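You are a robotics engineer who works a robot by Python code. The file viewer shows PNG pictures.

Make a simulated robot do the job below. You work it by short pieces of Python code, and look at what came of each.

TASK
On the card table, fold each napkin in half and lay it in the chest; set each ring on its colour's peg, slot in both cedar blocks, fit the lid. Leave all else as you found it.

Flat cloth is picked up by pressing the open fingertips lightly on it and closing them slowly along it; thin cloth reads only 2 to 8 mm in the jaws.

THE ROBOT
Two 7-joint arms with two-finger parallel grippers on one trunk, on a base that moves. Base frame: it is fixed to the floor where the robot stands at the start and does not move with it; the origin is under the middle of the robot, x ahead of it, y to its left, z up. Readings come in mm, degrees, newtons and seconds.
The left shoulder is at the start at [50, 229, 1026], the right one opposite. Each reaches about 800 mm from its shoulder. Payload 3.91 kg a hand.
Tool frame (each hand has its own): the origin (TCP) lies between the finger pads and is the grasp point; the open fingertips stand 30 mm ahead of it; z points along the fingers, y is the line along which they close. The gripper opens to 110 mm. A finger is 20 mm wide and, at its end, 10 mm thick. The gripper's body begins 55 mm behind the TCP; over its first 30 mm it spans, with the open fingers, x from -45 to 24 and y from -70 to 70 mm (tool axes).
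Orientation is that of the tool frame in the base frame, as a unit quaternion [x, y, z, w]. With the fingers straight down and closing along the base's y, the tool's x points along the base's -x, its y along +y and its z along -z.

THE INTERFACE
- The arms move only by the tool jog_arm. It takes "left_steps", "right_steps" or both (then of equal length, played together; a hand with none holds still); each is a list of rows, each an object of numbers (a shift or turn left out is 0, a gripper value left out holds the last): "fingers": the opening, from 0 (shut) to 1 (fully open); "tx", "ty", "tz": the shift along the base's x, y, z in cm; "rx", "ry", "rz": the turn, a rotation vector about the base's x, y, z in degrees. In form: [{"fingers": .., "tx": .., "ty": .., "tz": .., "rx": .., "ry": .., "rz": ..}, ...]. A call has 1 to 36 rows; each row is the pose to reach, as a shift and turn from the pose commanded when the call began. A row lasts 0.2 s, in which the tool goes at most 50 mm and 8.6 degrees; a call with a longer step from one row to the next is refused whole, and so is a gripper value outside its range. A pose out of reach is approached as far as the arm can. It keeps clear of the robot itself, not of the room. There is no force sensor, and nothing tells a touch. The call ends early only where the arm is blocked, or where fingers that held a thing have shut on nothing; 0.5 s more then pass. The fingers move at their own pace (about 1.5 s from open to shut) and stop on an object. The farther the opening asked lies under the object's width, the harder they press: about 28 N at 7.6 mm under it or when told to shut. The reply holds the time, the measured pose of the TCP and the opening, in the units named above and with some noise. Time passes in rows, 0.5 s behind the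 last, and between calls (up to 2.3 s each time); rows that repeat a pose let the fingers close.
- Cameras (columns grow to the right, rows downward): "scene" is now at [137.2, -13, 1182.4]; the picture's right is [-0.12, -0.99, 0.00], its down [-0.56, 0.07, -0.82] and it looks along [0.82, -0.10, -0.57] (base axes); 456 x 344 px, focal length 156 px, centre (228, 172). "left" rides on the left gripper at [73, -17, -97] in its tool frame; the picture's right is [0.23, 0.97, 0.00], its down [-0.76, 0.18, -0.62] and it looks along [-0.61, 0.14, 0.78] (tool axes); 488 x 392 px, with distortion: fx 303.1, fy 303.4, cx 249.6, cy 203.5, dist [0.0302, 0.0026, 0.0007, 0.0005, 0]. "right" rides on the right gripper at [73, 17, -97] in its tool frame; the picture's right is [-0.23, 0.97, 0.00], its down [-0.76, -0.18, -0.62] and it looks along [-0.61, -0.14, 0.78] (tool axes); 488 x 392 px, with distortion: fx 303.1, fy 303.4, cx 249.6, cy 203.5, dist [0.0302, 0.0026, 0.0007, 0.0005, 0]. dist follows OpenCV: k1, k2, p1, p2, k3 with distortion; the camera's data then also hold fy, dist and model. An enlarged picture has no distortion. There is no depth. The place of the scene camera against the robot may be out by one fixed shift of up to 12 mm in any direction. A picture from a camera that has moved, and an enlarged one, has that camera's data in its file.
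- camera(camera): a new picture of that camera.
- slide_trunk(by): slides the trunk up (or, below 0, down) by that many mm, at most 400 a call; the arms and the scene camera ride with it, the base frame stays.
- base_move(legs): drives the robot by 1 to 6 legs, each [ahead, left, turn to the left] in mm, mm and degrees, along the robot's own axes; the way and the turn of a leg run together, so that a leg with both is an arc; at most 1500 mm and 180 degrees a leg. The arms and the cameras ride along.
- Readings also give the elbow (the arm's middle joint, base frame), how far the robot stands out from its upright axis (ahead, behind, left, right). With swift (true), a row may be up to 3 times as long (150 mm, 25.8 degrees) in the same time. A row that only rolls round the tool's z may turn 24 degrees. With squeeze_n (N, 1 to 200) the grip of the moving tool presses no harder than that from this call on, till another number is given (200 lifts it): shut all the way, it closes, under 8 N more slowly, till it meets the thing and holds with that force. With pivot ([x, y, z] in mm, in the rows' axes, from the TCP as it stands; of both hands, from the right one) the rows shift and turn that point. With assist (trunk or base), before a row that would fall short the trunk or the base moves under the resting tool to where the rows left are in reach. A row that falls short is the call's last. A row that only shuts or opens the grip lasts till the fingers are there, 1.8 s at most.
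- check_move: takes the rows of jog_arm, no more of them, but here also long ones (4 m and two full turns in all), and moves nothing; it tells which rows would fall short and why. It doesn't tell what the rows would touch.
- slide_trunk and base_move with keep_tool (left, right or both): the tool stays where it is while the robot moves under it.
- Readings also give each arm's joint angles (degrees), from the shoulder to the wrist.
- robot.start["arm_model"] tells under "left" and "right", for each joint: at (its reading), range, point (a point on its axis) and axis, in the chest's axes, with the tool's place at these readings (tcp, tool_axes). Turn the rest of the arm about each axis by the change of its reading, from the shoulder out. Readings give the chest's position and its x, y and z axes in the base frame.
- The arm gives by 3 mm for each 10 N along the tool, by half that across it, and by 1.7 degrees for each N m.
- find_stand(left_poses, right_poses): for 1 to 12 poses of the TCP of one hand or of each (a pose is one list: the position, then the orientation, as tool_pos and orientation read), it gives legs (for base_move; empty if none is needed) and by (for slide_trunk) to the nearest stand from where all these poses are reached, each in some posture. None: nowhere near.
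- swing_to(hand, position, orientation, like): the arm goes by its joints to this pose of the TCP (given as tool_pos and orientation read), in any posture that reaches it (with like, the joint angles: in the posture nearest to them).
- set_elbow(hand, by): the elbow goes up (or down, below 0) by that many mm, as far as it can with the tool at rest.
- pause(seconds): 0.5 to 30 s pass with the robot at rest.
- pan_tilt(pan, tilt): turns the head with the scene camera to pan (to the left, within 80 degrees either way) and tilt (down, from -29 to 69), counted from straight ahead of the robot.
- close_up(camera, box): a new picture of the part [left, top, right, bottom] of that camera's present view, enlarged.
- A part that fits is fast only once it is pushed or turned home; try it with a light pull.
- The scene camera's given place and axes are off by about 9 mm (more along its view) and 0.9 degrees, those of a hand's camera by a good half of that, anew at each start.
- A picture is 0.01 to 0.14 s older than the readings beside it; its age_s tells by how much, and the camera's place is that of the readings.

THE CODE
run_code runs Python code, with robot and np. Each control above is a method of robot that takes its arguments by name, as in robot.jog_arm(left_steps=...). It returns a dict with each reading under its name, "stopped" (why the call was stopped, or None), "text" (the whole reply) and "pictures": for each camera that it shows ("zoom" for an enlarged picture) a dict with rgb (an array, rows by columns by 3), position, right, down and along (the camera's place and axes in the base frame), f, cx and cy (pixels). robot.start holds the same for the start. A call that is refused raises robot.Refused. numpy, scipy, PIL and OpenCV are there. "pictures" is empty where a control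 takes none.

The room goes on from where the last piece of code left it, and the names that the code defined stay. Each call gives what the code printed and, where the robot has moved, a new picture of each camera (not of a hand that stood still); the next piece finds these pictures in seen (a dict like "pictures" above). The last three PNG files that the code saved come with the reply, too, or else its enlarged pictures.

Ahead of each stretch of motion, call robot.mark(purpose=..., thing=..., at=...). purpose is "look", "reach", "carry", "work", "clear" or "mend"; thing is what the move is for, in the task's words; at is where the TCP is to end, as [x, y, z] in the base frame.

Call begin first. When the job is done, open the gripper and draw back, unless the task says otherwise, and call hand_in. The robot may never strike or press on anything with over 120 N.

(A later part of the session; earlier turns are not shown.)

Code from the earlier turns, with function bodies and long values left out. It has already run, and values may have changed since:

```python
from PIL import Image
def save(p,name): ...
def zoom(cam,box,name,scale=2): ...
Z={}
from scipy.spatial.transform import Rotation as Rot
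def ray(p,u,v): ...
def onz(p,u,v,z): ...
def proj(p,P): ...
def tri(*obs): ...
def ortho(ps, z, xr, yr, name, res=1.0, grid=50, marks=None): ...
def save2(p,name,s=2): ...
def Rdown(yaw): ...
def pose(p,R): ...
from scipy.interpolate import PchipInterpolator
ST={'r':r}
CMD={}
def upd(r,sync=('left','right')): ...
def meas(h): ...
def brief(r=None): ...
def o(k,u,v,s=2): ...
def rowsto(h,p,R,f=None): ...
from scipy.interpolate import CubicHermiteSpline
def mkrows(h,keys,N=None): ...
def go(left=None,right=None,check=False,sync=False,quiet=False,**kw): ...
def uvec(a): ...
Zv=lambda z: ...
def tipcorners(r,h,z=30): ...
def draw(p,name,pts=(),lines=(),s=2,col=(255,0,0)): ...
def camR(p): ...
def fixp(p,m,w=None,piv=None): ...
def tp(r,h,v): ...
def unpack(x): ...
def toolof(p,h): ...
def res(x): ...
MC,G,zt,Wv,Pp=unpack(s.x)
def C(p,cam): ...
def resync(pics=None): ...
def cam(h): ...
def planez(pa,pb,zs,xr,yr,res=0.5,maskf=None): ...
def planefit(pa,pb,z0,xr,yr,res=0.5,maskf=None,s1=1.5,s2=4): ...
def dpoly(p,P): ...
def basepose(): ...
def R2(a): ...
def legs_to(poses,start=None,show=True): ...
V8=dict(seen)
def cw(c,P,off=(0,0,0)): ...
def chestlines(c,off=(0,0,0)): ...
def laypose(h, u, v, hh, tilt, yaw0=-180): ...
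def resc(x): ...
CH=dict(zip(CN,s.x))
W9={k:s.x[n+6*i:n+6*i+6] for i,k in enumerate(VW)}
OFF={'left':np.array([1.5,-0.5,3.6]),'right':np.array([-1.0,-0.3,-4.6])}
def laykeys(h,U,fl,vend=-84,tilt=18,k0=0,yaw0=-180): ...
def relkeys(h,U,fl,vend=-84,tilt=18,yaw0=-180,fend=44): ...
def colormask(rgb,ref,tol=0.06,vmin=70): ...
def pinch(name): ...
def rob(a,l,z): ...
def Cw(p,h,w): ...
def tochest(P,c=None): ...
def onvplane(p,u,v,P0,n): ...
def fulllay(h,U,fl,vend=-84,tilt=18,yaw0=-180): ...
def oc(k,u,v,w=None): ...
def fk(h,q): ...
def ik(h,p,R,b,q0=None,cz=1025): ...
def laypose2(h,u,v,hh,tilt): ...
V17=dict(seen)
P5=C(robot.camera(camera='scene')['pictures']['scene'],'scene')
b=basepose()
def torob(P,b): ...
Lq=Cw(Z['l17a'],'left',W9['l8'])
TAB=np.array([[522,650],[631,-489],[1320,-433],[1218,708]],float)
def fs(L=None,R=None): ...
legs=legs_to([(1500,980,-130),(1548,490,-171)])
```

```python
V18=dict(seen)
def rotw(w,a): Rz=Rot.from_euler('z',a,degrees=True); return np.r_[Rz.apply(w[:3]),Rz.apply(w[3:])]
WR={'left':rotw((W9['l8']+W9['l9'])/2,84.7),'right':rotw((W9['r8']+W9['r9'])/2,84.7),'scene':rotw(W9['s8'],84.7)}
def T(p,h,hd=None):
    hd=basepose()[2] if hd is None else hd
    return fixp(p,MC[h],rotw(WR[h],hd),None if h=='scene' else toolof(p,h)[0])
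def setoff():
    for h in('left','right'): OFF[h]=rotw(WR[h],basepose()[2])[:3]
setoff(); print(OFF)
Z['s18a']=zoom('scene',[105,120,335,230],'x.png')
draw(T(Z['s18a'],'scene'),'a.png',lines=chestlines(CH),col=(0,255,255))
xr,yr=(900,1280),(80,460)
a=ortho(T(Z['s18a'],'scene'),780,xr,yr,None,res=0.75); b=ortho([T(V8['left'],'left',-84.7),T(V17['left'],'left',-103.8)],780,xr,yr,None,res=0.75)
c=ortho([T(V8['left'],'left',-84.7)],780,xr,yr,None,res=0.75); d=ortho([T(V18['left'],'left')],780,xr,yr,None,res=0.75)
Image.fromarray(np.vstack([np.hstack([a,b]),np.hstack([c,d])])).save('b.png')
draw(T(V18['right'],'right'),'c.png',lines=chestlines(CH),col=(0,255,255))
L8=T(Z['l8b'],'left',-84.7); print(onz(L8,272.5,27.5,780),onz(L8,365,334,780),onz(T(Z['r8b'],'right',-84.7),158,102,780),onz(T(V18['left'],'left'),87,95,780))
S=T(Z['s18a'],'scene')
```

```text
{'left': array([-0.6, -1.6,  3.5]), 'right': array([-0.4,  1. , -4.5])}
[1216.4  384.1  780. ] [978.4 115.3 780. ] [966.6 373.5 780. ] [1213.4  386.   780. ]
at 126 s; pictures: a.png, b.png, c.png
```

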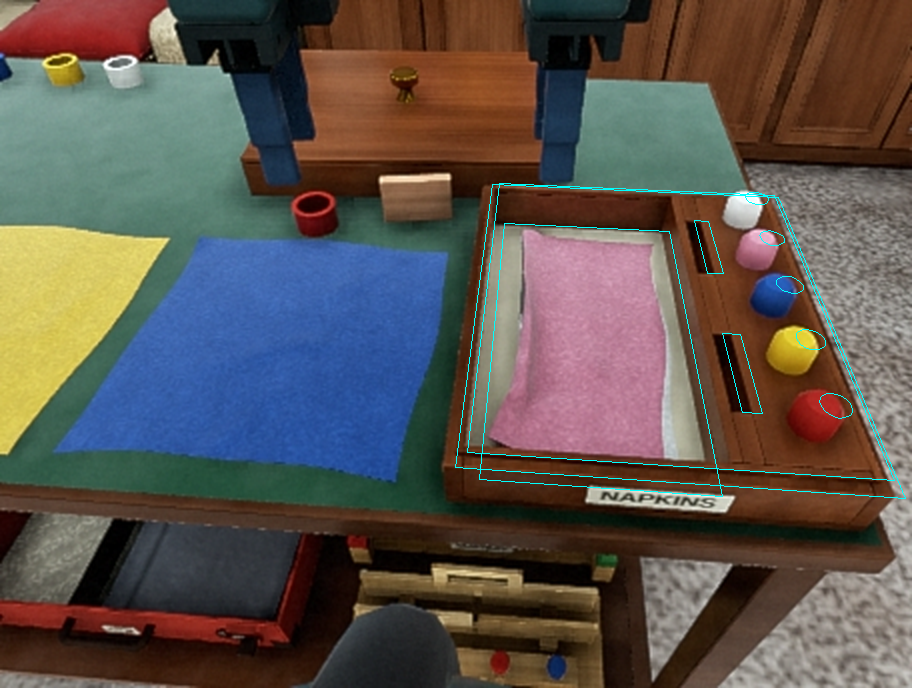

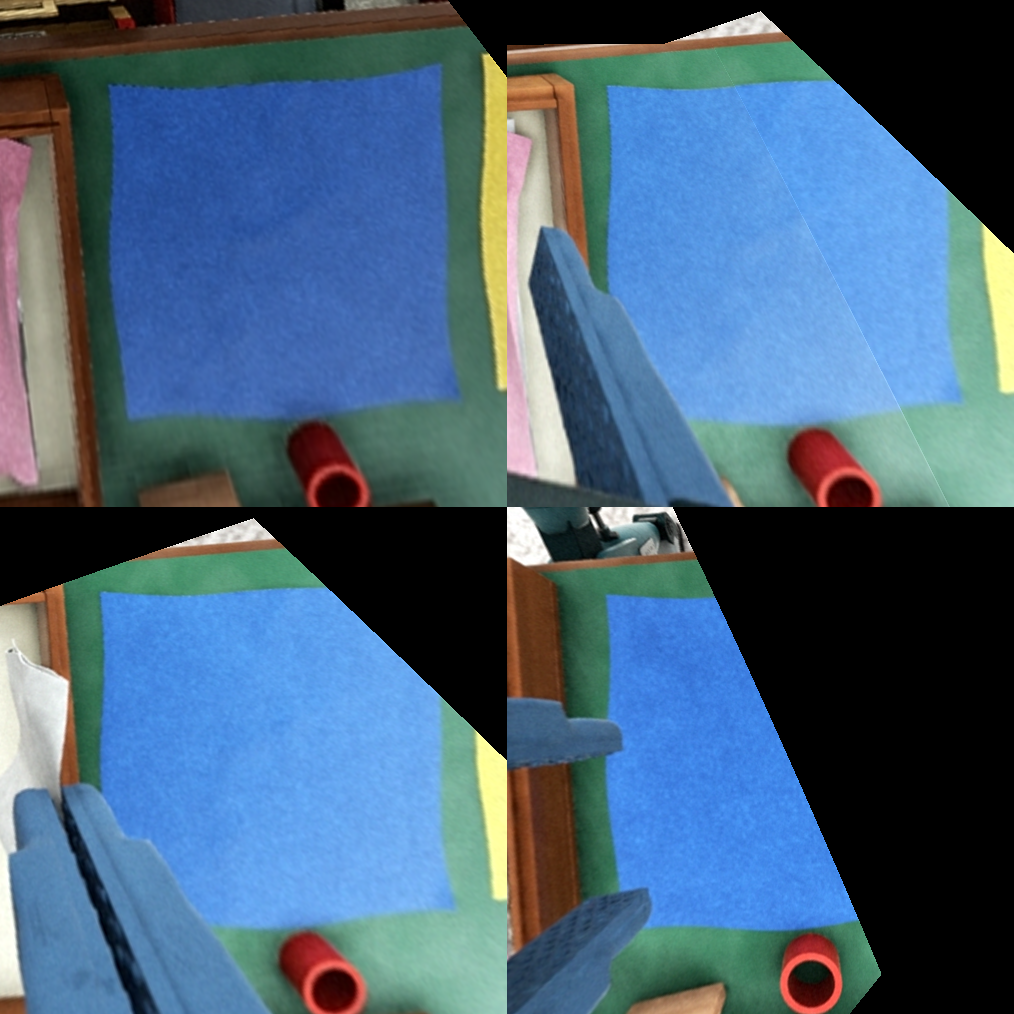

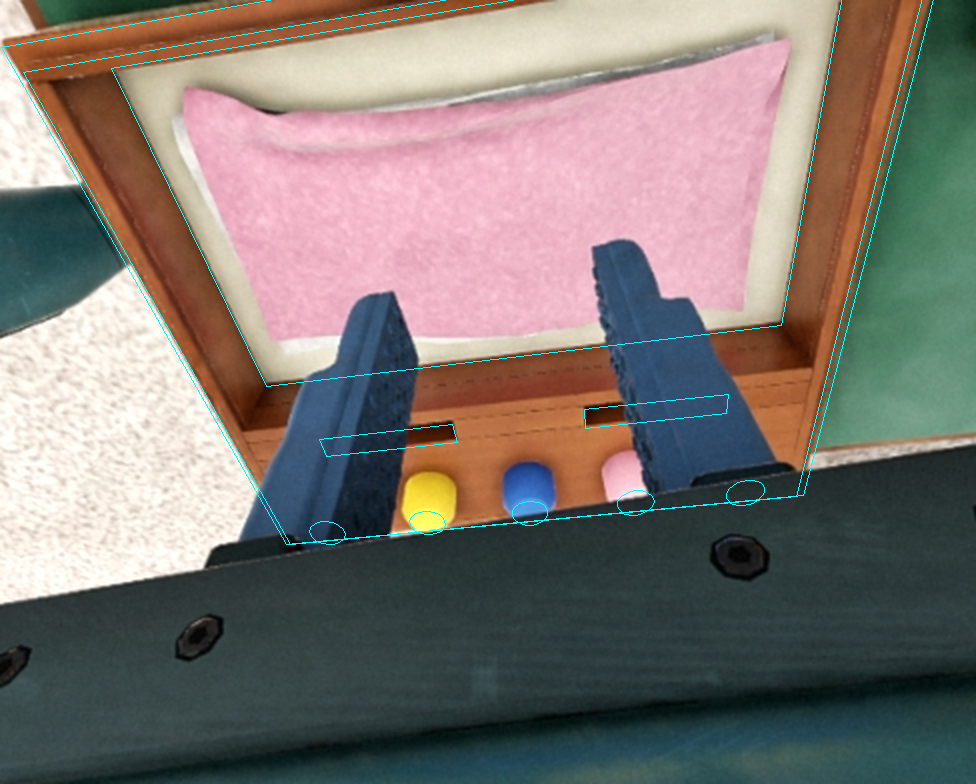

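```python
resync(V18)
def reachnap(name,pl,pr,via=0.85,n=6):
    pl=np.r_[pl,0.]; pr=np.r_[pr,0.]; d=pl-pr; Rp=Rdown(np.degrees(np.arctan2(d[1],d[0]))+180); ks={}
    for h,p in(('left',pl),('right',pr)):
        q=p-OFF[h]; s=CMD[h][0]; m=s+via*(q-s); m[2]=q[2]+890
        ks[h]=[(n,m,Rp,44),(n+3,q+Zv(835),Rp,None),(n+5,q+Zv(814),Rp,None),(n+7,q+Zv(807),Rp,None)]
    t=go(ks['left'],ks['right'],check=True)
    if 'short' not in t:
        robot.mark(purpose='reach',thing=name,at=ks['left'][-1][1].tolist())
        r=go(ks['left'],ks['right'])
        print('press',[round(r[h+'_tool_pos'][2]-CMD[h][0][2],1) for h in('left','right')])
reachnap('blue napkin',(1098,171),(1090.3,341),via=0.92)
```

```text
check: every row is in reach
left [1097.5  172.3  807.4] yaw 92.8 z [-0.0, 0.006, -1.0] w 43.9 J [94, 48, -101, 94, 93, -82, -50] elb [1347.1, 7.9, 1037.0]
right [1090.4  340.8  813.8] yaw 92.4 z [0.0, -0.003, -1.0] w 44.2 J [102, -5, -113, 70, -69, 73, -15] elb [1171.8, 619.1, 1084.0]
t 128.7 base [1547.9, 491.7, -171.1] chest [1548.5, 490.0, 1024.4] out [550.0, 300.0, 510.0, 300.0] stopped None
press [np.float64(3.9), np.float64(2.3)]
at 129 s; pictures: scene, right, left
```

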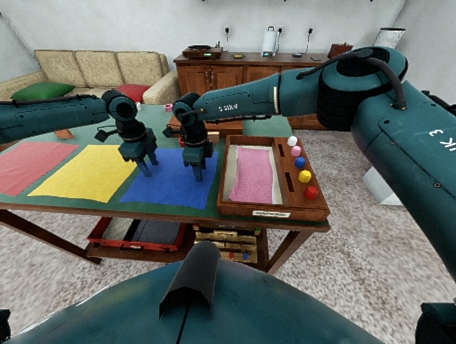

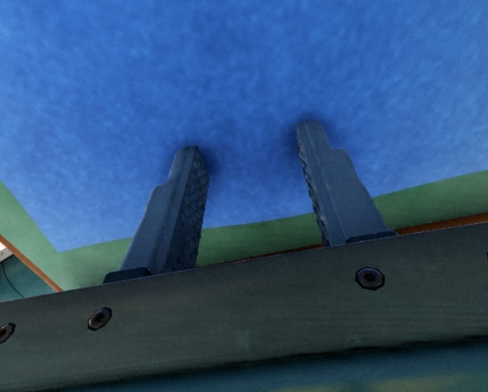

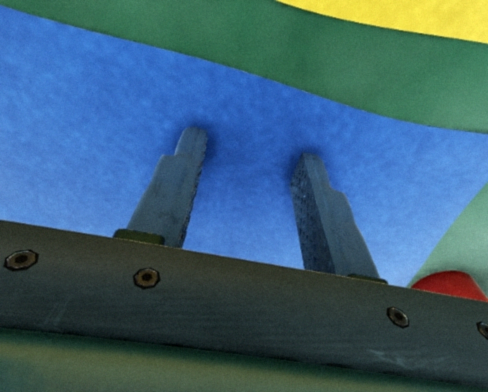

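```python
def pinch(name,press=2.3):
    ks={}
    for h in('left','right'):
        p=CMD[h][0].copy(); p[2]=ST['r'][h+'_tool_pos'][2]-press
        ks[h]=[(2,p,None,34.9),(7,None,None,12),(8,None,None,0)]
    robot.mark(purpose='work',thing=name,at=CMD['left'][0].tolist())
    return go(ks['left'],ks['right'])
r=pinch('blue napkin')
Z['s19a']=zoom('scene',[105,120,235,218],'a.png')
```

```text
left [1098.3  172.7  807.3] yaw 92.6 z [0.004, 0.002, -1.0] w 2.2 J [94, 48, -101, 94, 93, -82, -50] elb [1346.1, 9.0, 1037.1]
right [1090.4  340.3  813.8] yaw 92.4 z [-0.003, 0.003, -1.0] w 2.1 J [103, -5, -113, 69, -69, 73, -15] elb [1172.0, 616.9, 1083.3]
t 136.7 base [1547.9, 491.7, -171.1] chest [1548.6, 490.1, 1024.2] out [550.0, 300.0, 510.0, 300.0] stopped None
at 137 s; pictures: scene, right, left, a.png
```

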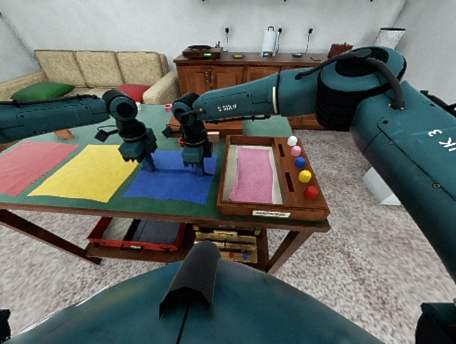

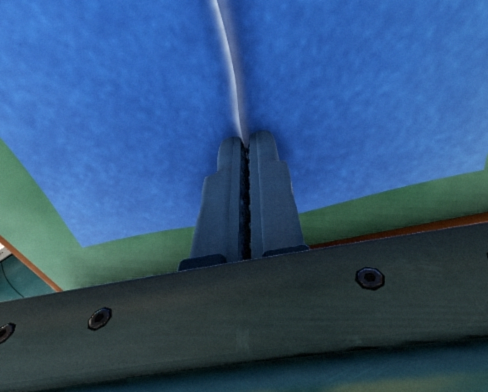

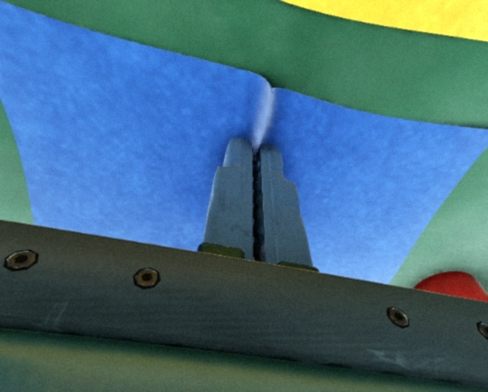

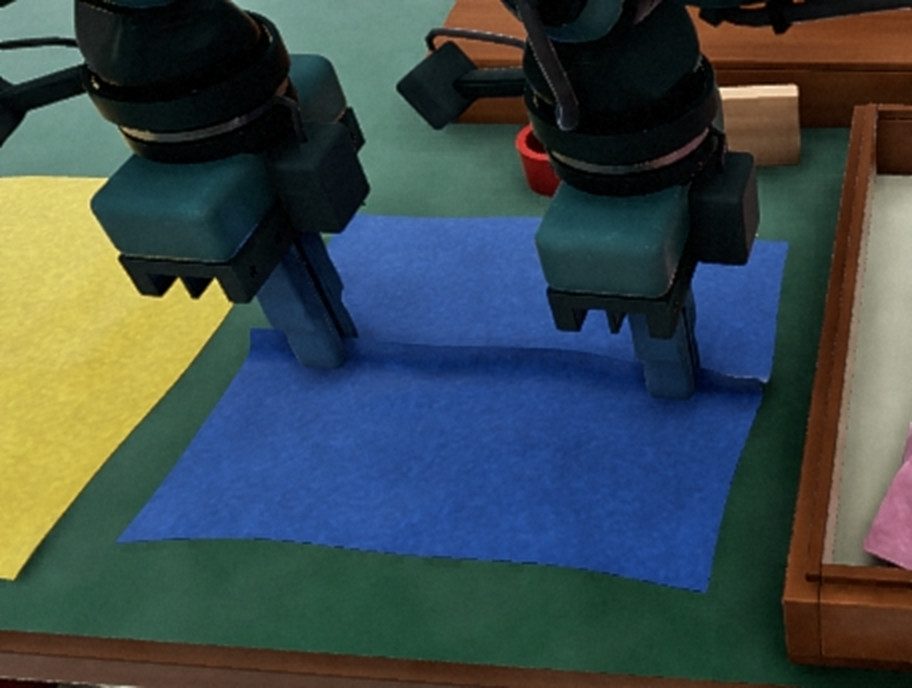

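```python
def pairnow():
    tips={h:CMD[h][0]+CMD[h][1].apply([0,0,30])+OFF[h] for h in('left','right')}
    d=tips['left']-tips['right']; c=(tips['left']+tips['right'])/2
    return c,np.degrees(np.arctan2(d[1],d[0])),np.linalg.norm(d[:2])
def pairkeys(keys,tilt0=0):
    """keys: (row, centre of the fingertips (true), direction right->left hand in deg, spacing, tilt)"""
    c,a,sp=pairnow(); T_=[0]; V=[np.r_[c,a,sp,tilt0]]
    for k,c,a_,sp,tl in keys:
        a=a+(a_-a+180)%360-180; T_.append(k); V.append(np.r_[c,a,sp,tl])
    T_=np.array(T_,float); V=np.array(V); D=PchipInterpolator(T_,V).derivative()(T_) if len(T_)>2 else 0*V
    D[0]=0.5*(V[1]-V[0])/(T_[1]-T_[0]); D[-1]=0.3*(V[-1]-V[-2])/(T_[-1]-T_[-2]); spn=CubicHermiteSpline(T_,V,D)
    out={'left':[],'right':[]}
    for i in range(1,int(T_[-1])+1):
        v=spn(i); R=Rot.from_euler('z',v[3],degrees=True)*Rot.from_euler('x',v[5],degrees=True)*Rdown(180)
        for h,sg in(('left',1),('right',-1)):
            out[h].append((i,v[:3]+sg*uvec(v[3])*v[4]/2-OFF[h]-R.apply([0,0,30]),R,None))
    return out['left'],out['right']
c,a,sp=pairnow(); print(c,a,sp)
c[2]=780
ya=CH['yaw']
kl,kr=pairkeys([(6,c+Zv(120),a,sp,0),(10,c+[-8,30,178],a+20,sp+1,0),(16,cw(CH,[15,-160,195])[0],a+72,sp+1,0),(21,cw(CH,[-1,-102,175])[0],ya,sp+1.5,0)])
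t=go(kl,kr,check=True)
if 'short' not in t:
    robot.mark(purpose='work',thing='blue napkin',at=kl[-1][1].tolist())
    r=go(kl,kr)
    Z['s20a']=zoom('scene',[150,90,330,226],'a.png')
```

```text
[1094.2  256.   777.8] -87.40661074822039 170.17429300572988
check: every row is in reach
Traceback (most recent call last):
  File "code57", line 26, in <module>
    r=go(kl,kr)
  File "code13", line 35, in go
    r=robot.jog_arm(**args,**kw)
Refused: row 12 steps farther than a row can; nothing moved
at 137 s; pictures: scene
```

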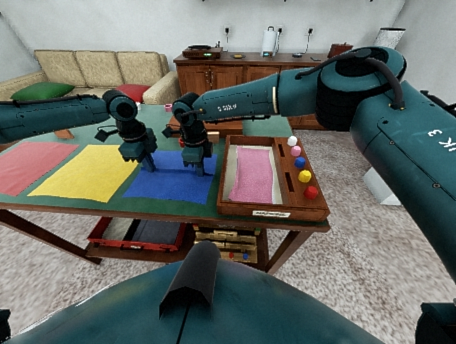

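```python
kl,kr=pairkeys([(6,c+Zv(120),a,sp,0),(11,c+[-8,30,178],a+20,sp+1,0),(19,cw(CH,[15,-160,195])[0],a+72,sp+1,0),(24,cw(CH,[-1,-102,175])[0],ya,sp+1.5,0)])
t=go(kl,kr,check=True)
if 'short' not in t:
    robot.mark(purpose='work',thing='blue napkin',at=kl[-1][1].tolist())
    r=go(kl,kr)
    Z['s20a']=zoom('scene',[150,90,330,226],'a.png')
```

```text
check: every row is in reach
left [1151.2  453.7  980.9] yaw -175.1 z [0.002, -0.002, -1.0] w 2.1 J [120, 10, -98, 91, 119, -88, 74] elb [1273.0, 179.0, 1175.1]
right [979.4 438.7 989.5] yaw -175.2 z [-0.002, -0.002, -1.0] w 2.1 J [109, 4, -96, 48, -73, 99, -132] elb [1172.1, 662.9, 1124.9]
t 142.0 base [1547.9, 491.7, -171.1] chest [1547.7, 489.8, 1025.2] out [620.0, 300.0, 320.0, 300.0] stopped None
at 142 s; pictures: scene, right, left, a.png
```

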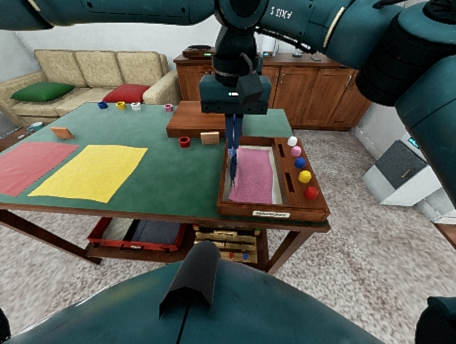

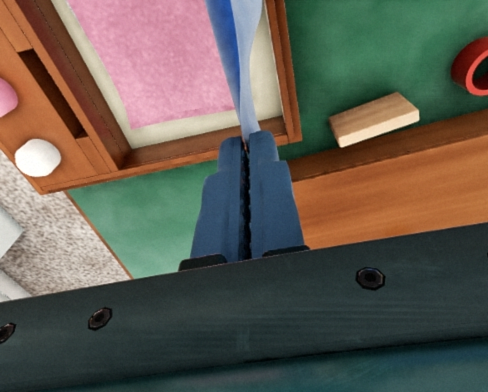

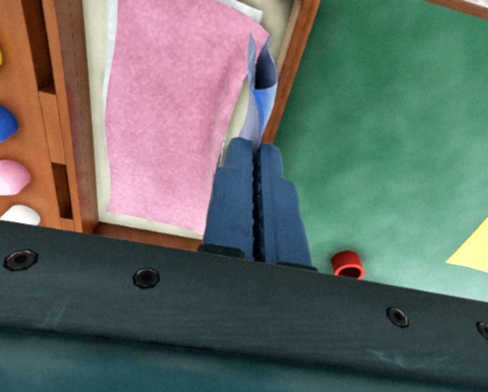

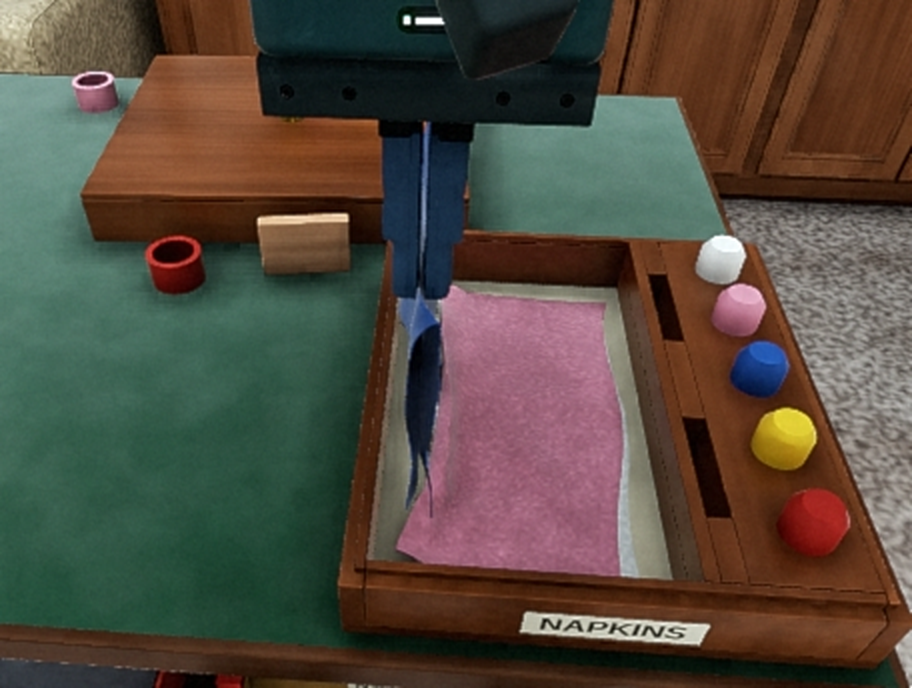

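```python
V20=dict(seen)
draw(T(V20['left'],'left'),'b.png',lines=chestlines(CH),col=(0,255,255))
draw(T(V20['right'],'right'),'c.png',lines=chestlines(CH),col=(0,255,255))
draw(T(Z['s20a'],'scene'),'a.png',lines=chestlines(CH),pts=[CMD['left'][0]+OFF['left']-Zv(30)],col=(0,255,255))
for a,b in[((408,508),(269,37)),((431,516),(252,33)),((425,322),(260,90))]:
    X,e=tri((T(Z['s20a'],'scene'),a[0]/2,a[1]/2),(T(V20['left'],'left'),*b)); print(tochest(X),e)
```

```text
[ 117.2 -109.5   58.2] [2.3, 2.3]
[115.3 -97.6  50.3] [2.3, 2.3]
[ 119.2 -101.6  182.1] [5.2, 5.2]
at 142 s; pictures: b.png, c.png, a.png
```

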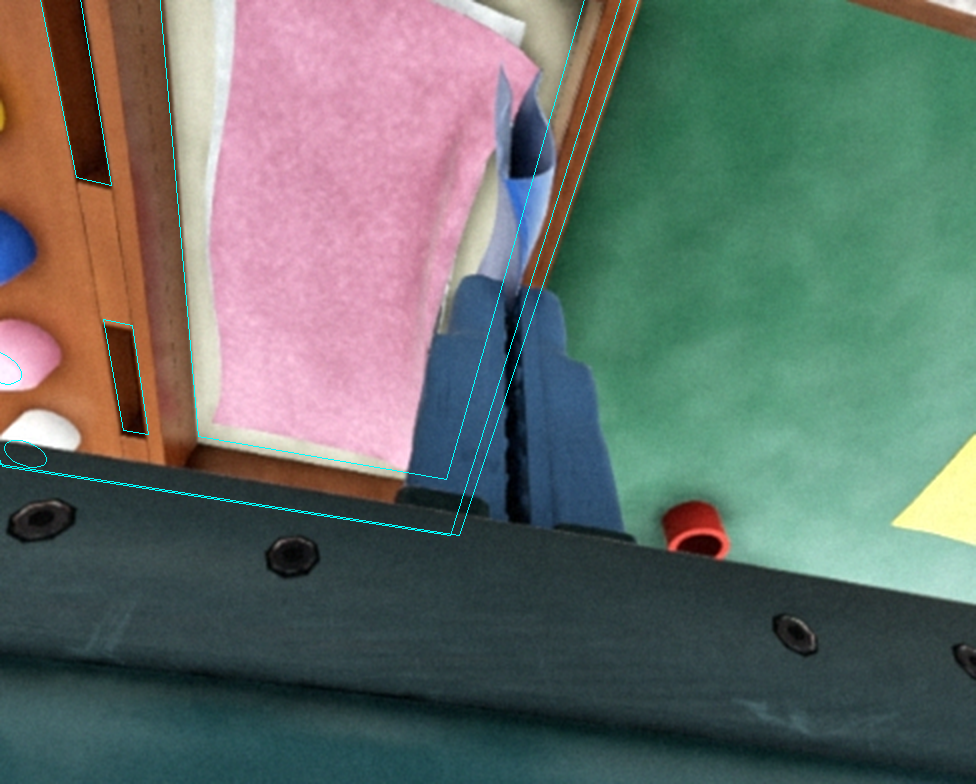

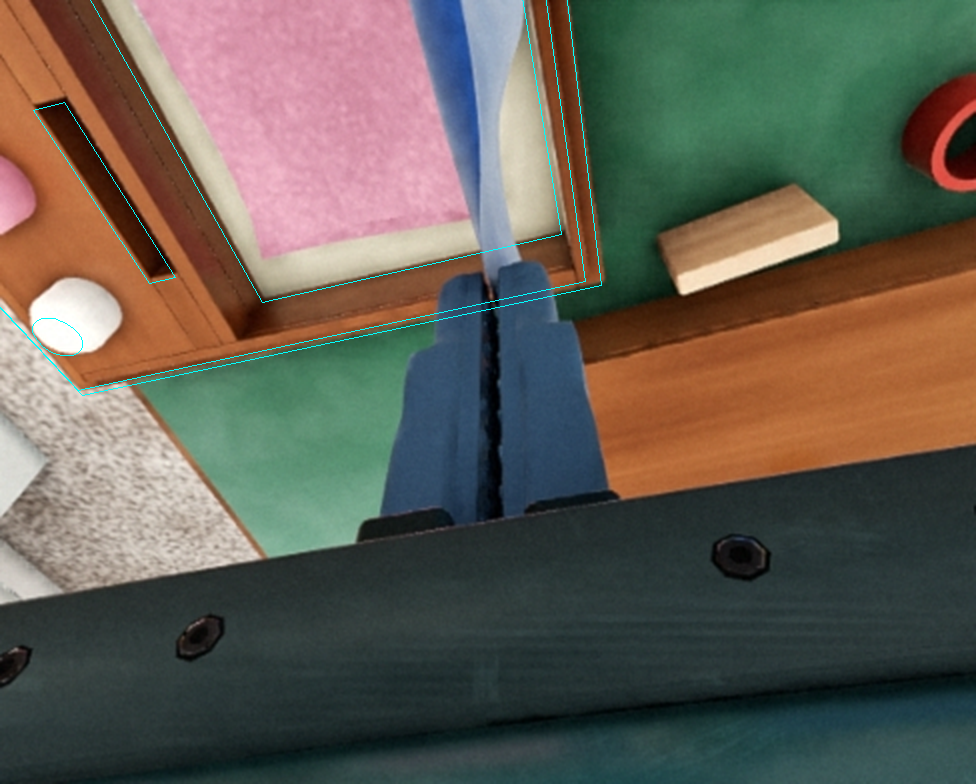

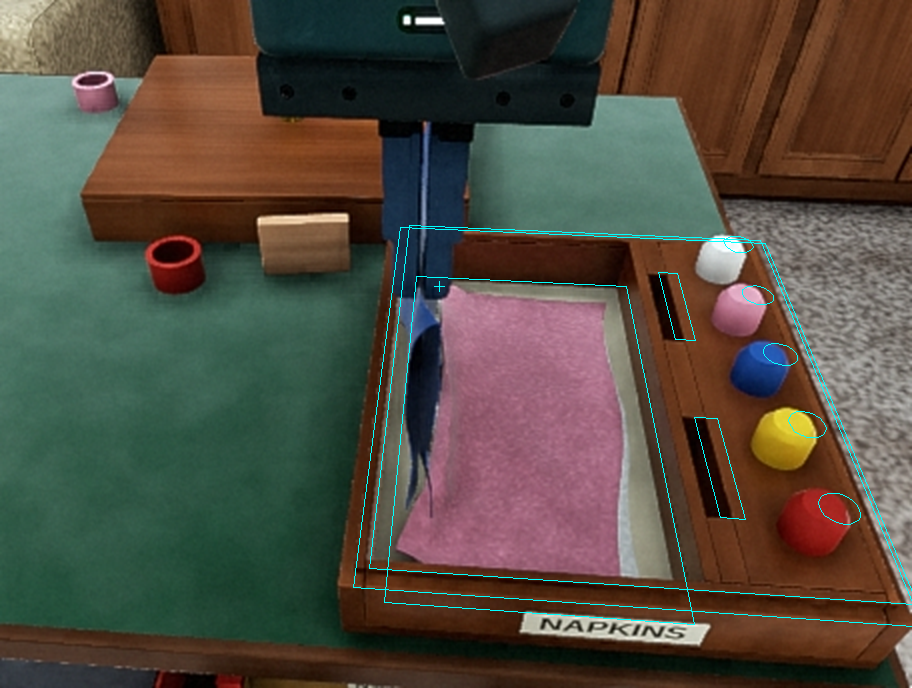

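```python
def layplus(fl,u=0.5,vend=8,tilt=-12,hump=8,k0=0):
    pts=[(2,-105,128+hump,0),(4,-100,110+hump,0.),(6,-81,91+hump,.25),(8,-54,68+hump*.8,.5),(10,-25,42+hump*.5,.75),(12,vend-12,20,.95),(14,vend,4,1)]
    return [(k0+k,cw(CH,[u,v,fl+hh])[0],ya,sp+1.5,tilt*t) for k,v,hh,t in pts]
kl,kr=pairkeys(layplus(18))
t=go(kl,kr,check=True)
if 'short' not in t:
    robot.mark(purpose='carry',thing='blue napkin',at=kl[-1][1].tolist())
    r=go(kl,kr)
    Z['s21a']=zoom('scene',[190,110,330,226],'a.png')
```

```text
check: every row is in reach
left [1143.1  569.6  828.1] yaw -175.3 z [0.014, -0.203, -0.979] w 2.1 J [106, -20, -110, 68, 112, -84, 78] elb [1242.0, 337.1, 1093.9]
right [971.9 554.7 836. ] yaw -175.4 z [0.014, -0.204, -0.979] w 2.1 J [95, 32, -99, 75, -76, 77, -135] elb [1171.8, 814.0, 1045.1]
t 146.3 base [1547.9, 491.7, -171.1] chest [1548.0, 489.7, 1024.3] out [600.0, 300.0, 300.0, 450.0] stopped None
at 146 s; pictures: scene, right, left, a.png
```

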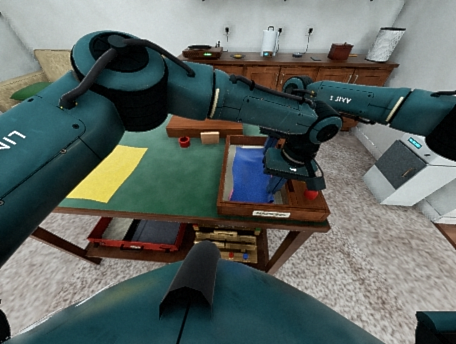

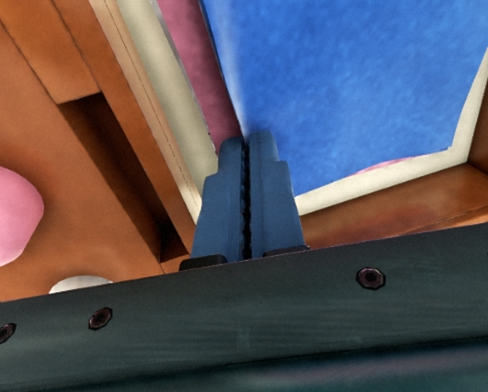

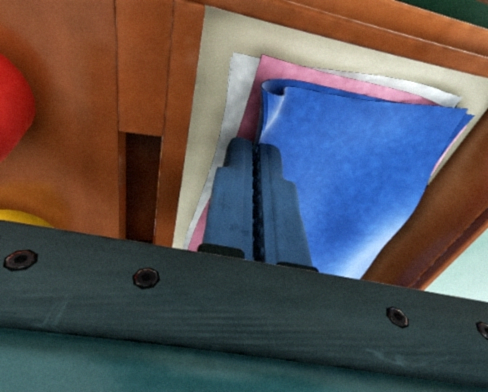

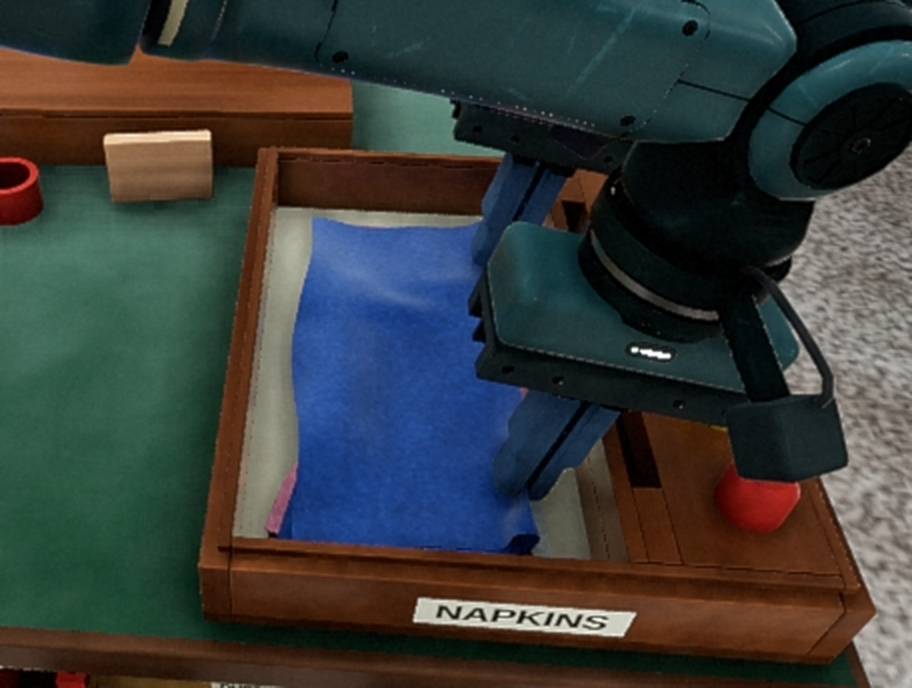

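```python
def withf(keys,ft):
    Tt=[k for k,f in ft]; Ff=[f for k,f in ft]
    return [(i,p,R,float(np.interp(i,Tt,Ff))) for i,p,R,_ in keys]
def release_far(name,fl,vend=8,tilt=-12,u=0.5):
    c,a,sp_=pairnow(); hd=basepose()[2]; s=-np.sign(tilt)
    keys=[(1,c,a,sp_,tilt),(4,cw(CH,[u,vend+s*7,fl+38])[0],a,sp_,tilt*.9),(7,cw(CH,[u,vend+s*4,fl+90])[0],a,sp_,tilt*.4),(10,cw(CH,[u+5,vend-25,150])[0],a-12,sp_,0),(22,rob(445,0,780+165),hd+90,170,0)]
    kl,kr=pairkeys(keys,tilt0=tilt); ft=[(1,13),(6,13),(7,17),(11,44)]
    kl=withf(kl,ft); kr=withf(kr,ft)
    t=go(kl,kr,check=True)
    if 'short' not in t:
        robot.mark(purpose='clear',thing=name,at=kl[-1][1].tolist()); return go(kl,kr)
r=release_far('blue napkin',18)
Z['s22a']=zoom('scene',[190,110,330,226],'a.png')
Z['r22a']=zoom('right',[0,0,488,392],'x.png')
Z['s22b']=zoom('scene',[0,100,190,243],'b.png')
```

```text
check: every row is in reach
left [1121.   338.4  971.5] yaw 98.8 z [0.001, 0.004, -1.0] w 43.6 J [108, 27, -89, 95, 107, -98, -21] elb [1286.0, 90.9, 1114.9]
right [1095.1  504.8  979.9] yaw 98.9 z [-0.006, 0.005, -1.0] w 44.1 J [120, 26, -104, 94, -63, 89, -25] elb [1198.1, 787.0, 1167.1]
t 151.4 base [1547.9, 491.7, -171.1] chest [1548.0, 489.9, 1025.7] out [500.0, 300.0, 410.0, 410.0] stopped None
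at 151 s; pictures: scene, right, left, a.png, x.png, b.png
```

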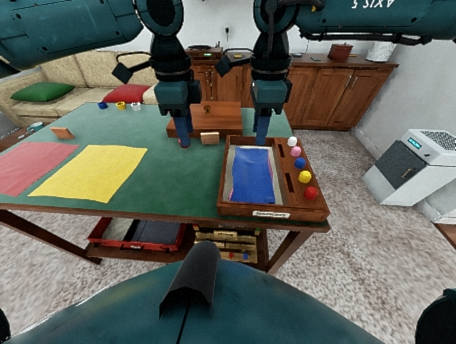

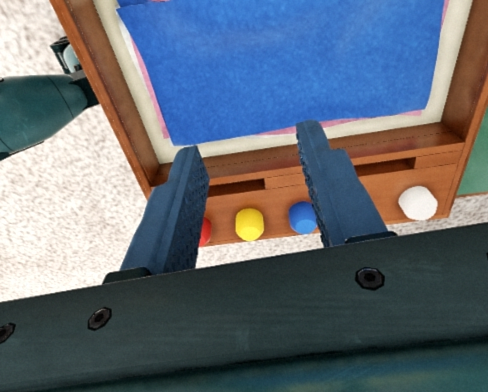

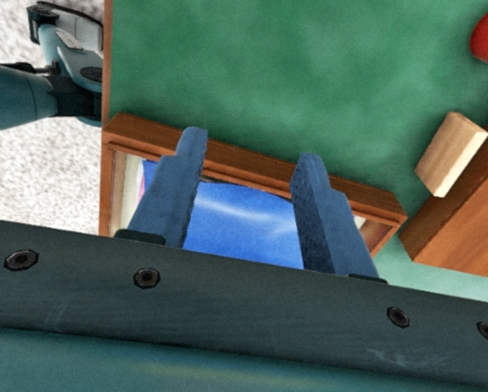

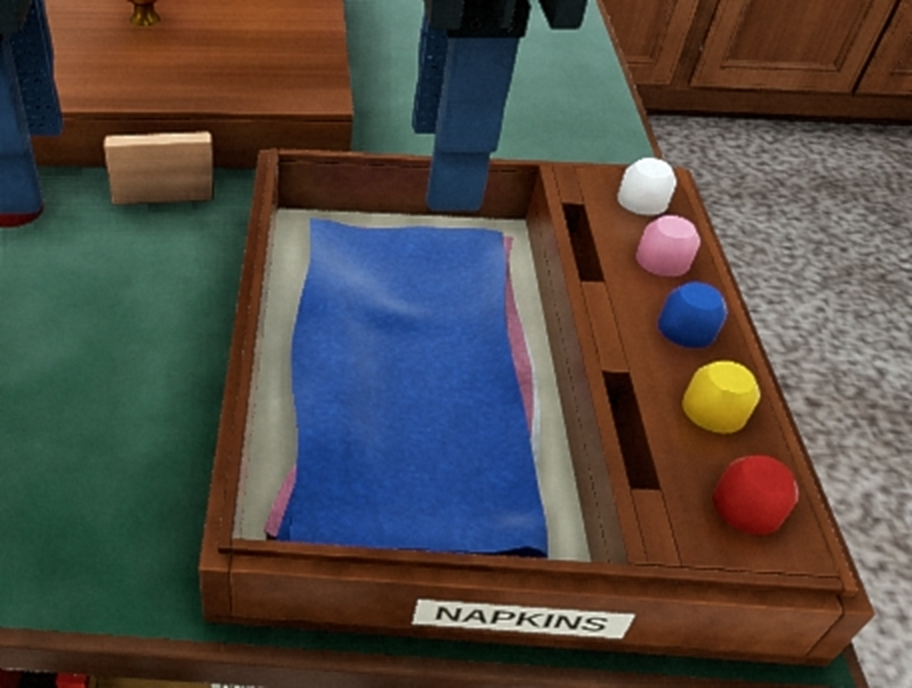

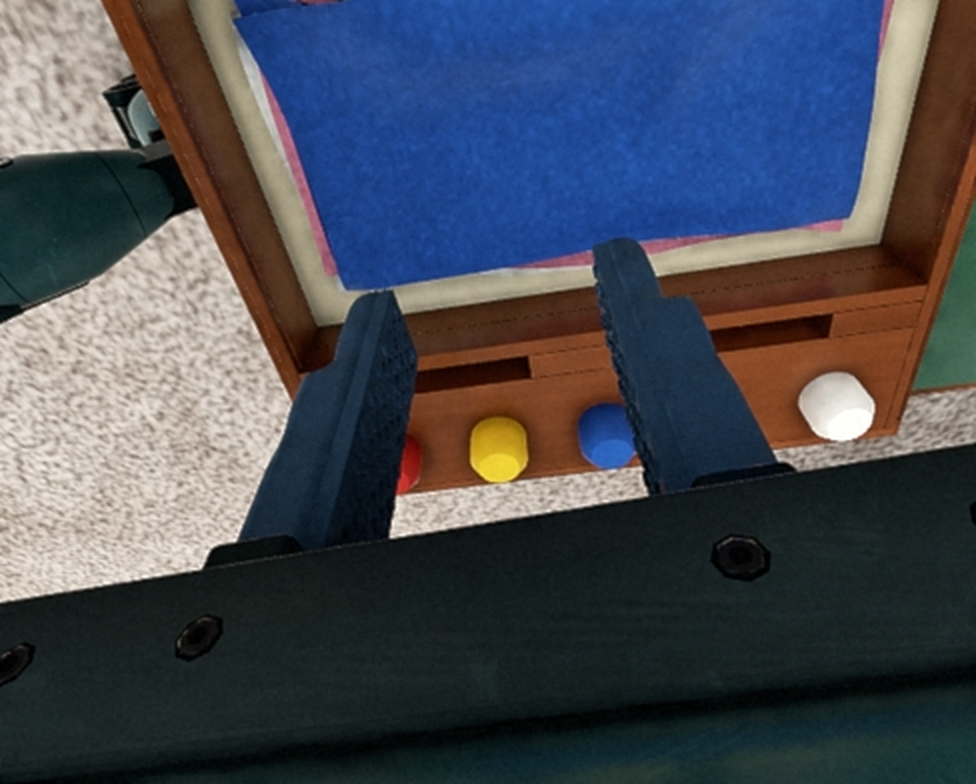

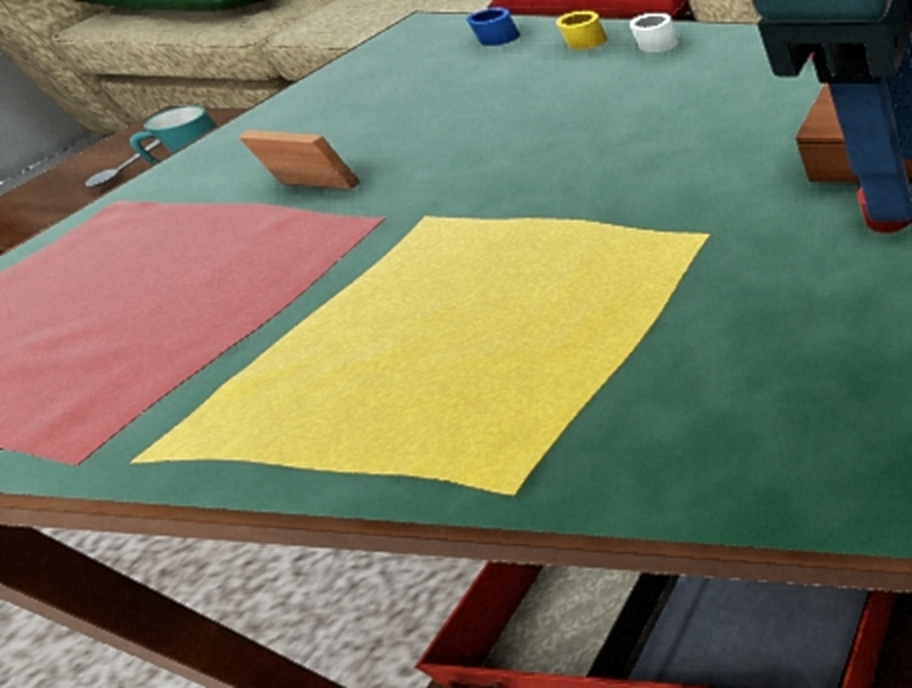

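```python
robot.mark(purpose='reach',thing='yellow napkin',at=[1125,-105,806])
r=upd(robot.base_move(legs=legs_to([(1583,70,-171)]))); brief(); setoff()
V23={h:robot.camera(camera=h)['pictures'][h] for h in('left','right')}
xr,yr=(950,1290),(-200,140)
Z['s23a']=zoom('scene',[150,110,320,238],'x.png')
a=ortho(T(V23['left'],'left'),780,xr,yr,None,res=0.7); b=ortho(T(V23['right'],'right'),780,xr,yr,None,res=0.7); c=ortho(T(Z['s23a'],'scene'),780,xr,yr,None,res=0.7)
Image.fromarray(np.hstack([a,b,c])).save('a.png')
```

```text
legs [[30.6, 420.2, 0.1]] clear(table,coffee) [(307, 1047)]
left [1157.4  -75.9  971.3] yaw 99.4 z [0.001, 0.002, -1.0] w 43.6 J [108, 27, -89, 95, 107, -98, -21] elb [1323.9, -322.1, 1116.2]
right [1130.1   90.6  979.8] yaw 99.4 z [-0.003, 0.003, -1.0] w 44.1 J [120, 26, -104, 94, -63, 89, -25] elb [1231.1, 372.9, 1167.2]
t 155.6 base [1580.9, 79.7, -170.7] chest [1582.9, 78.8, 1025.9] out [500.0, 300.0, 410.0, 410.0] stopped None
at 156 s; pictures: scene, right, left, x.png, a.png
```

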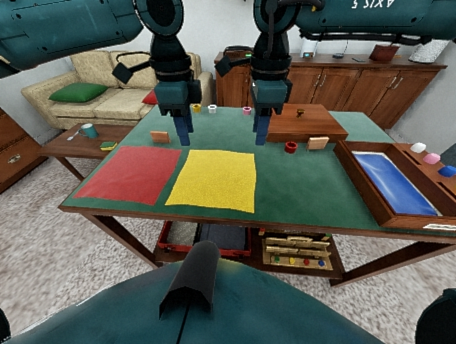

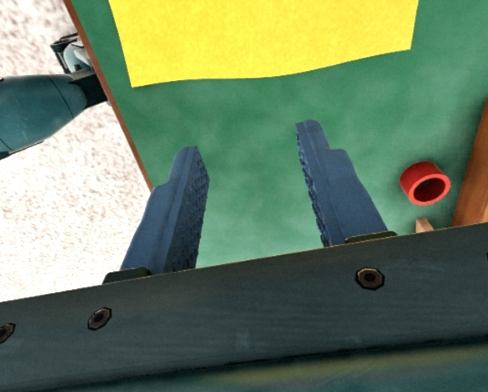

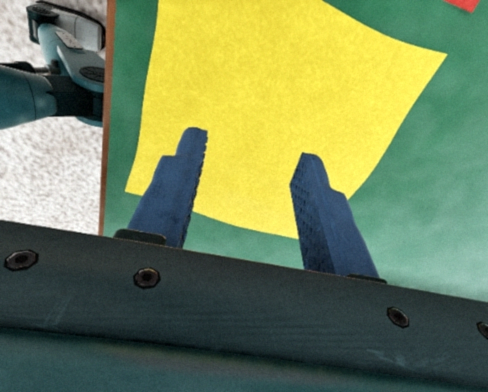

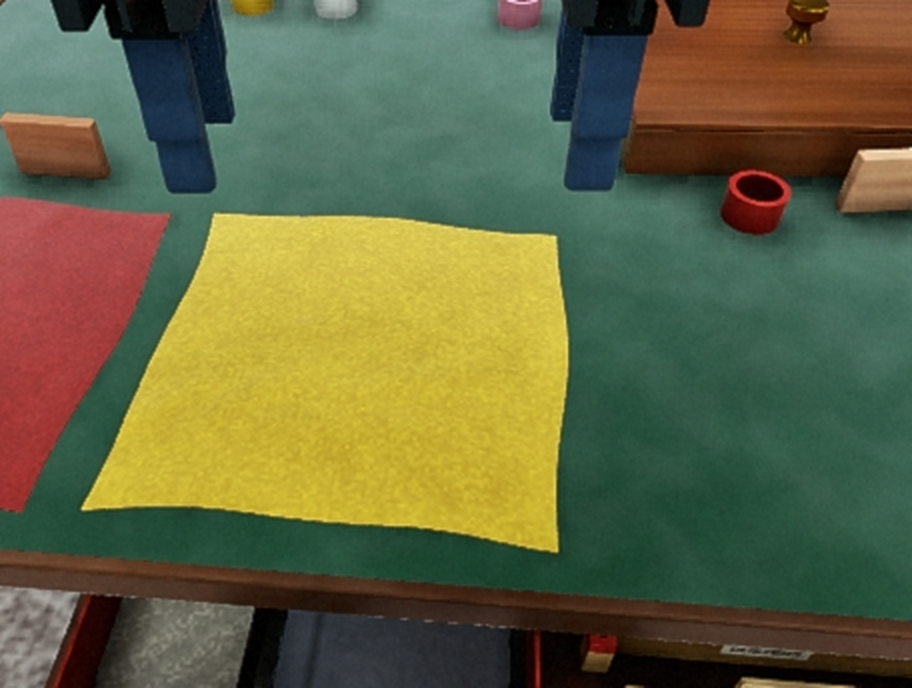

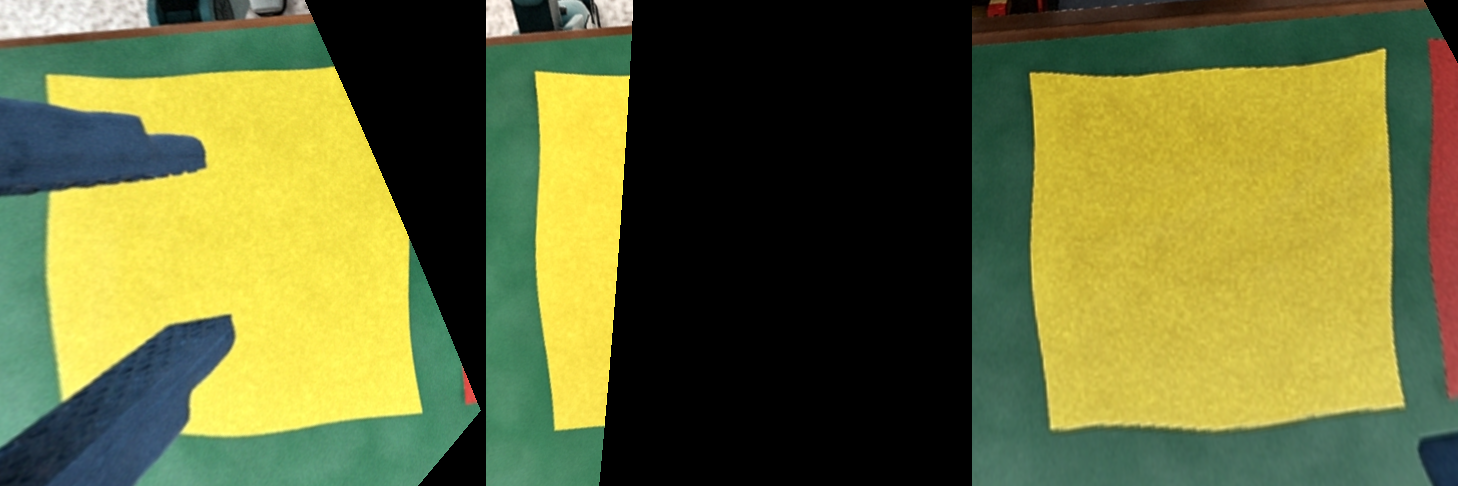

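```python
resync(V23)
reachnap('yellow napkin',(1122.7,-106),(1114.7,64),via=0.9,n=4)
pz=[ST['r'][h+'_tool_pos'][2]-CMD[h][0][2] for h in('left','right')]
if min(pz)>1.5:
    r=pinch('yellow napkin')
    Z['s24a']=zoom('scene',[150,120,280,218],'a.png')
```

```text
check: every row is in reach
left [1122.4 -105.5  807.7] yaw 92.8 z [-0.004, 0.004, -1.0] w 43.6 J [92, 29, -97, 92, 91, -83, -34] elb [1316.0, -334.0, 1031.0]
right [1114.9   63.1  813.9] yaw 92.8 z [-0.001, -0.004, -1.0] w 44.1 J [105, 20, -113, 93, -77, 71, -16] elb [1196.9, 337.8, 1094.0]
t 158.0 base [1580.9, 79.5, -170.7] chest [1583.5, 78.4, 1026.8] out [540.0, 300.0, 430.0, 390.0] stopped None
press [np.float64(4.2), np.float64(2.4)]
left [1122.3 -105.   807.5] yaw 92.8 z [0.001, 0.004, -1.0] w 2.1 J [91, 29, -97, 92, 91, -83, -34] elb [1315.9, -332.9, 1031.0]
right [1114.7   62.6  814.1] yaw 92.9 z [-0.003, -0.003, -1.0] w 3.4 J [105, 20, -113, 93, -77, 71, -16] elb [1196.9, 337.8, 1094.0]
t 165.9 base [1580.9, 79.5, -170.7] chest [1583.3, 78.3, 1026.6] out [540.0, 300.0, 430.0, 390.0] stopped None
at 166 s; pictures: scene, right, left, a.png
```

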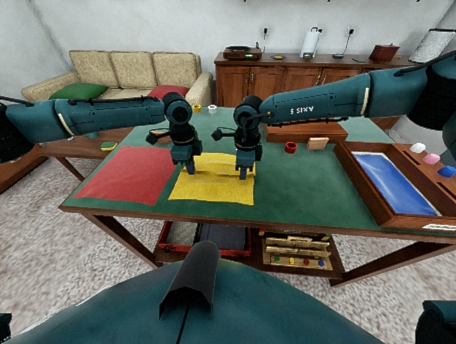

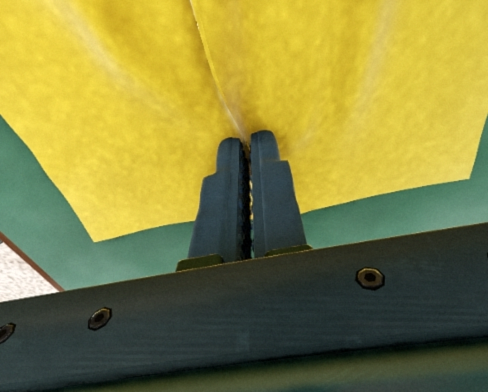

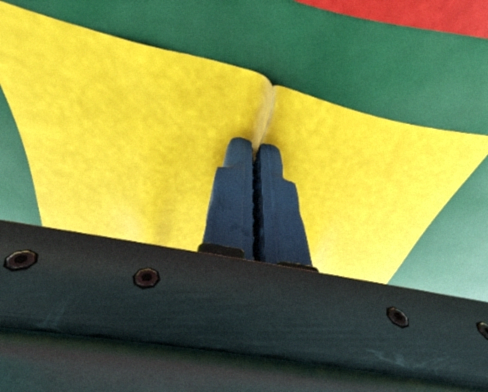

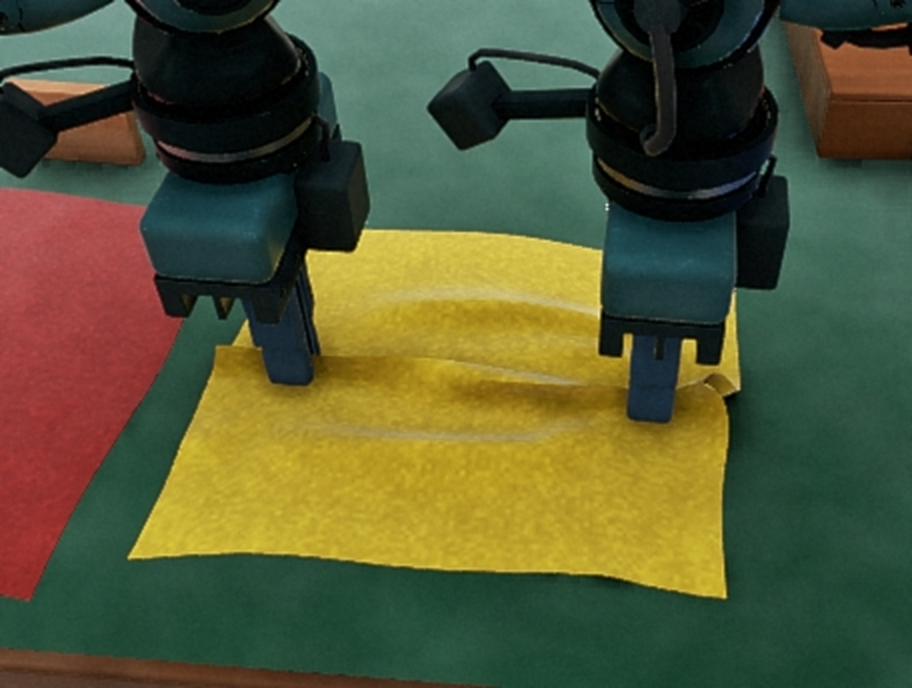

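```python
def lift_far(name):
    global sp
    c,a,sp=pairnow(); c[2]=780; hd=basepose()[2]; e=rob(486,0,780+190)
    m1=c+0.2*(e-c); m1[2]=780+170; m2=c+0.8*(e-c); m2[2]=780+190
    da=(hd+175.7-a+180)%360-180
    kl,kr=pairkeys([(6,c+Zv(120),a,sp,0),(10,m1,a+0.17*da,sp+1,0),(18,m2,a+0.8*da,sp+1.5,0),(22,e,a+da,sp+1.5,0)])
    t=go(kl,kr,check=True)
    if 'short' not in t:
        robot.mark(purpose='work',thing=name,at=kl[-1][1].tolist()); return go(kl,kr)
r=lift_far('yellow napkin')
Z['s25a']=zoom('scene',[180,90,280,190],'a.png')
Z['r25a']=zoom('right',[130,0,360,185],'b.png')
```

```text
check: every row is in reach
left [1188.8    8.1  996.3] yaw -175.1 z [-0.004, -0.0, -1.0] w 2.1 J [119, 16, -95, 94, 117, -92, 73] elb [1317.1, -264.1, 1169.0]
right [1017.4   -7.9 1004.4] yaw -175.0 z [0.004, -0.002, -1.0] w 1.9 J [110, -4, -95, 36, -73, 102, -134] elb [1217.1, 205.9, 1127.2]
t 170.7 base [1580.9, 79.5, -170.7] chest [1582.9, 78.6, 1025.1] out [620.0, 300.0, 350.0, 300.0] stopped None
at 171 s; pictures: scene, right, left, a.png, b.png
```

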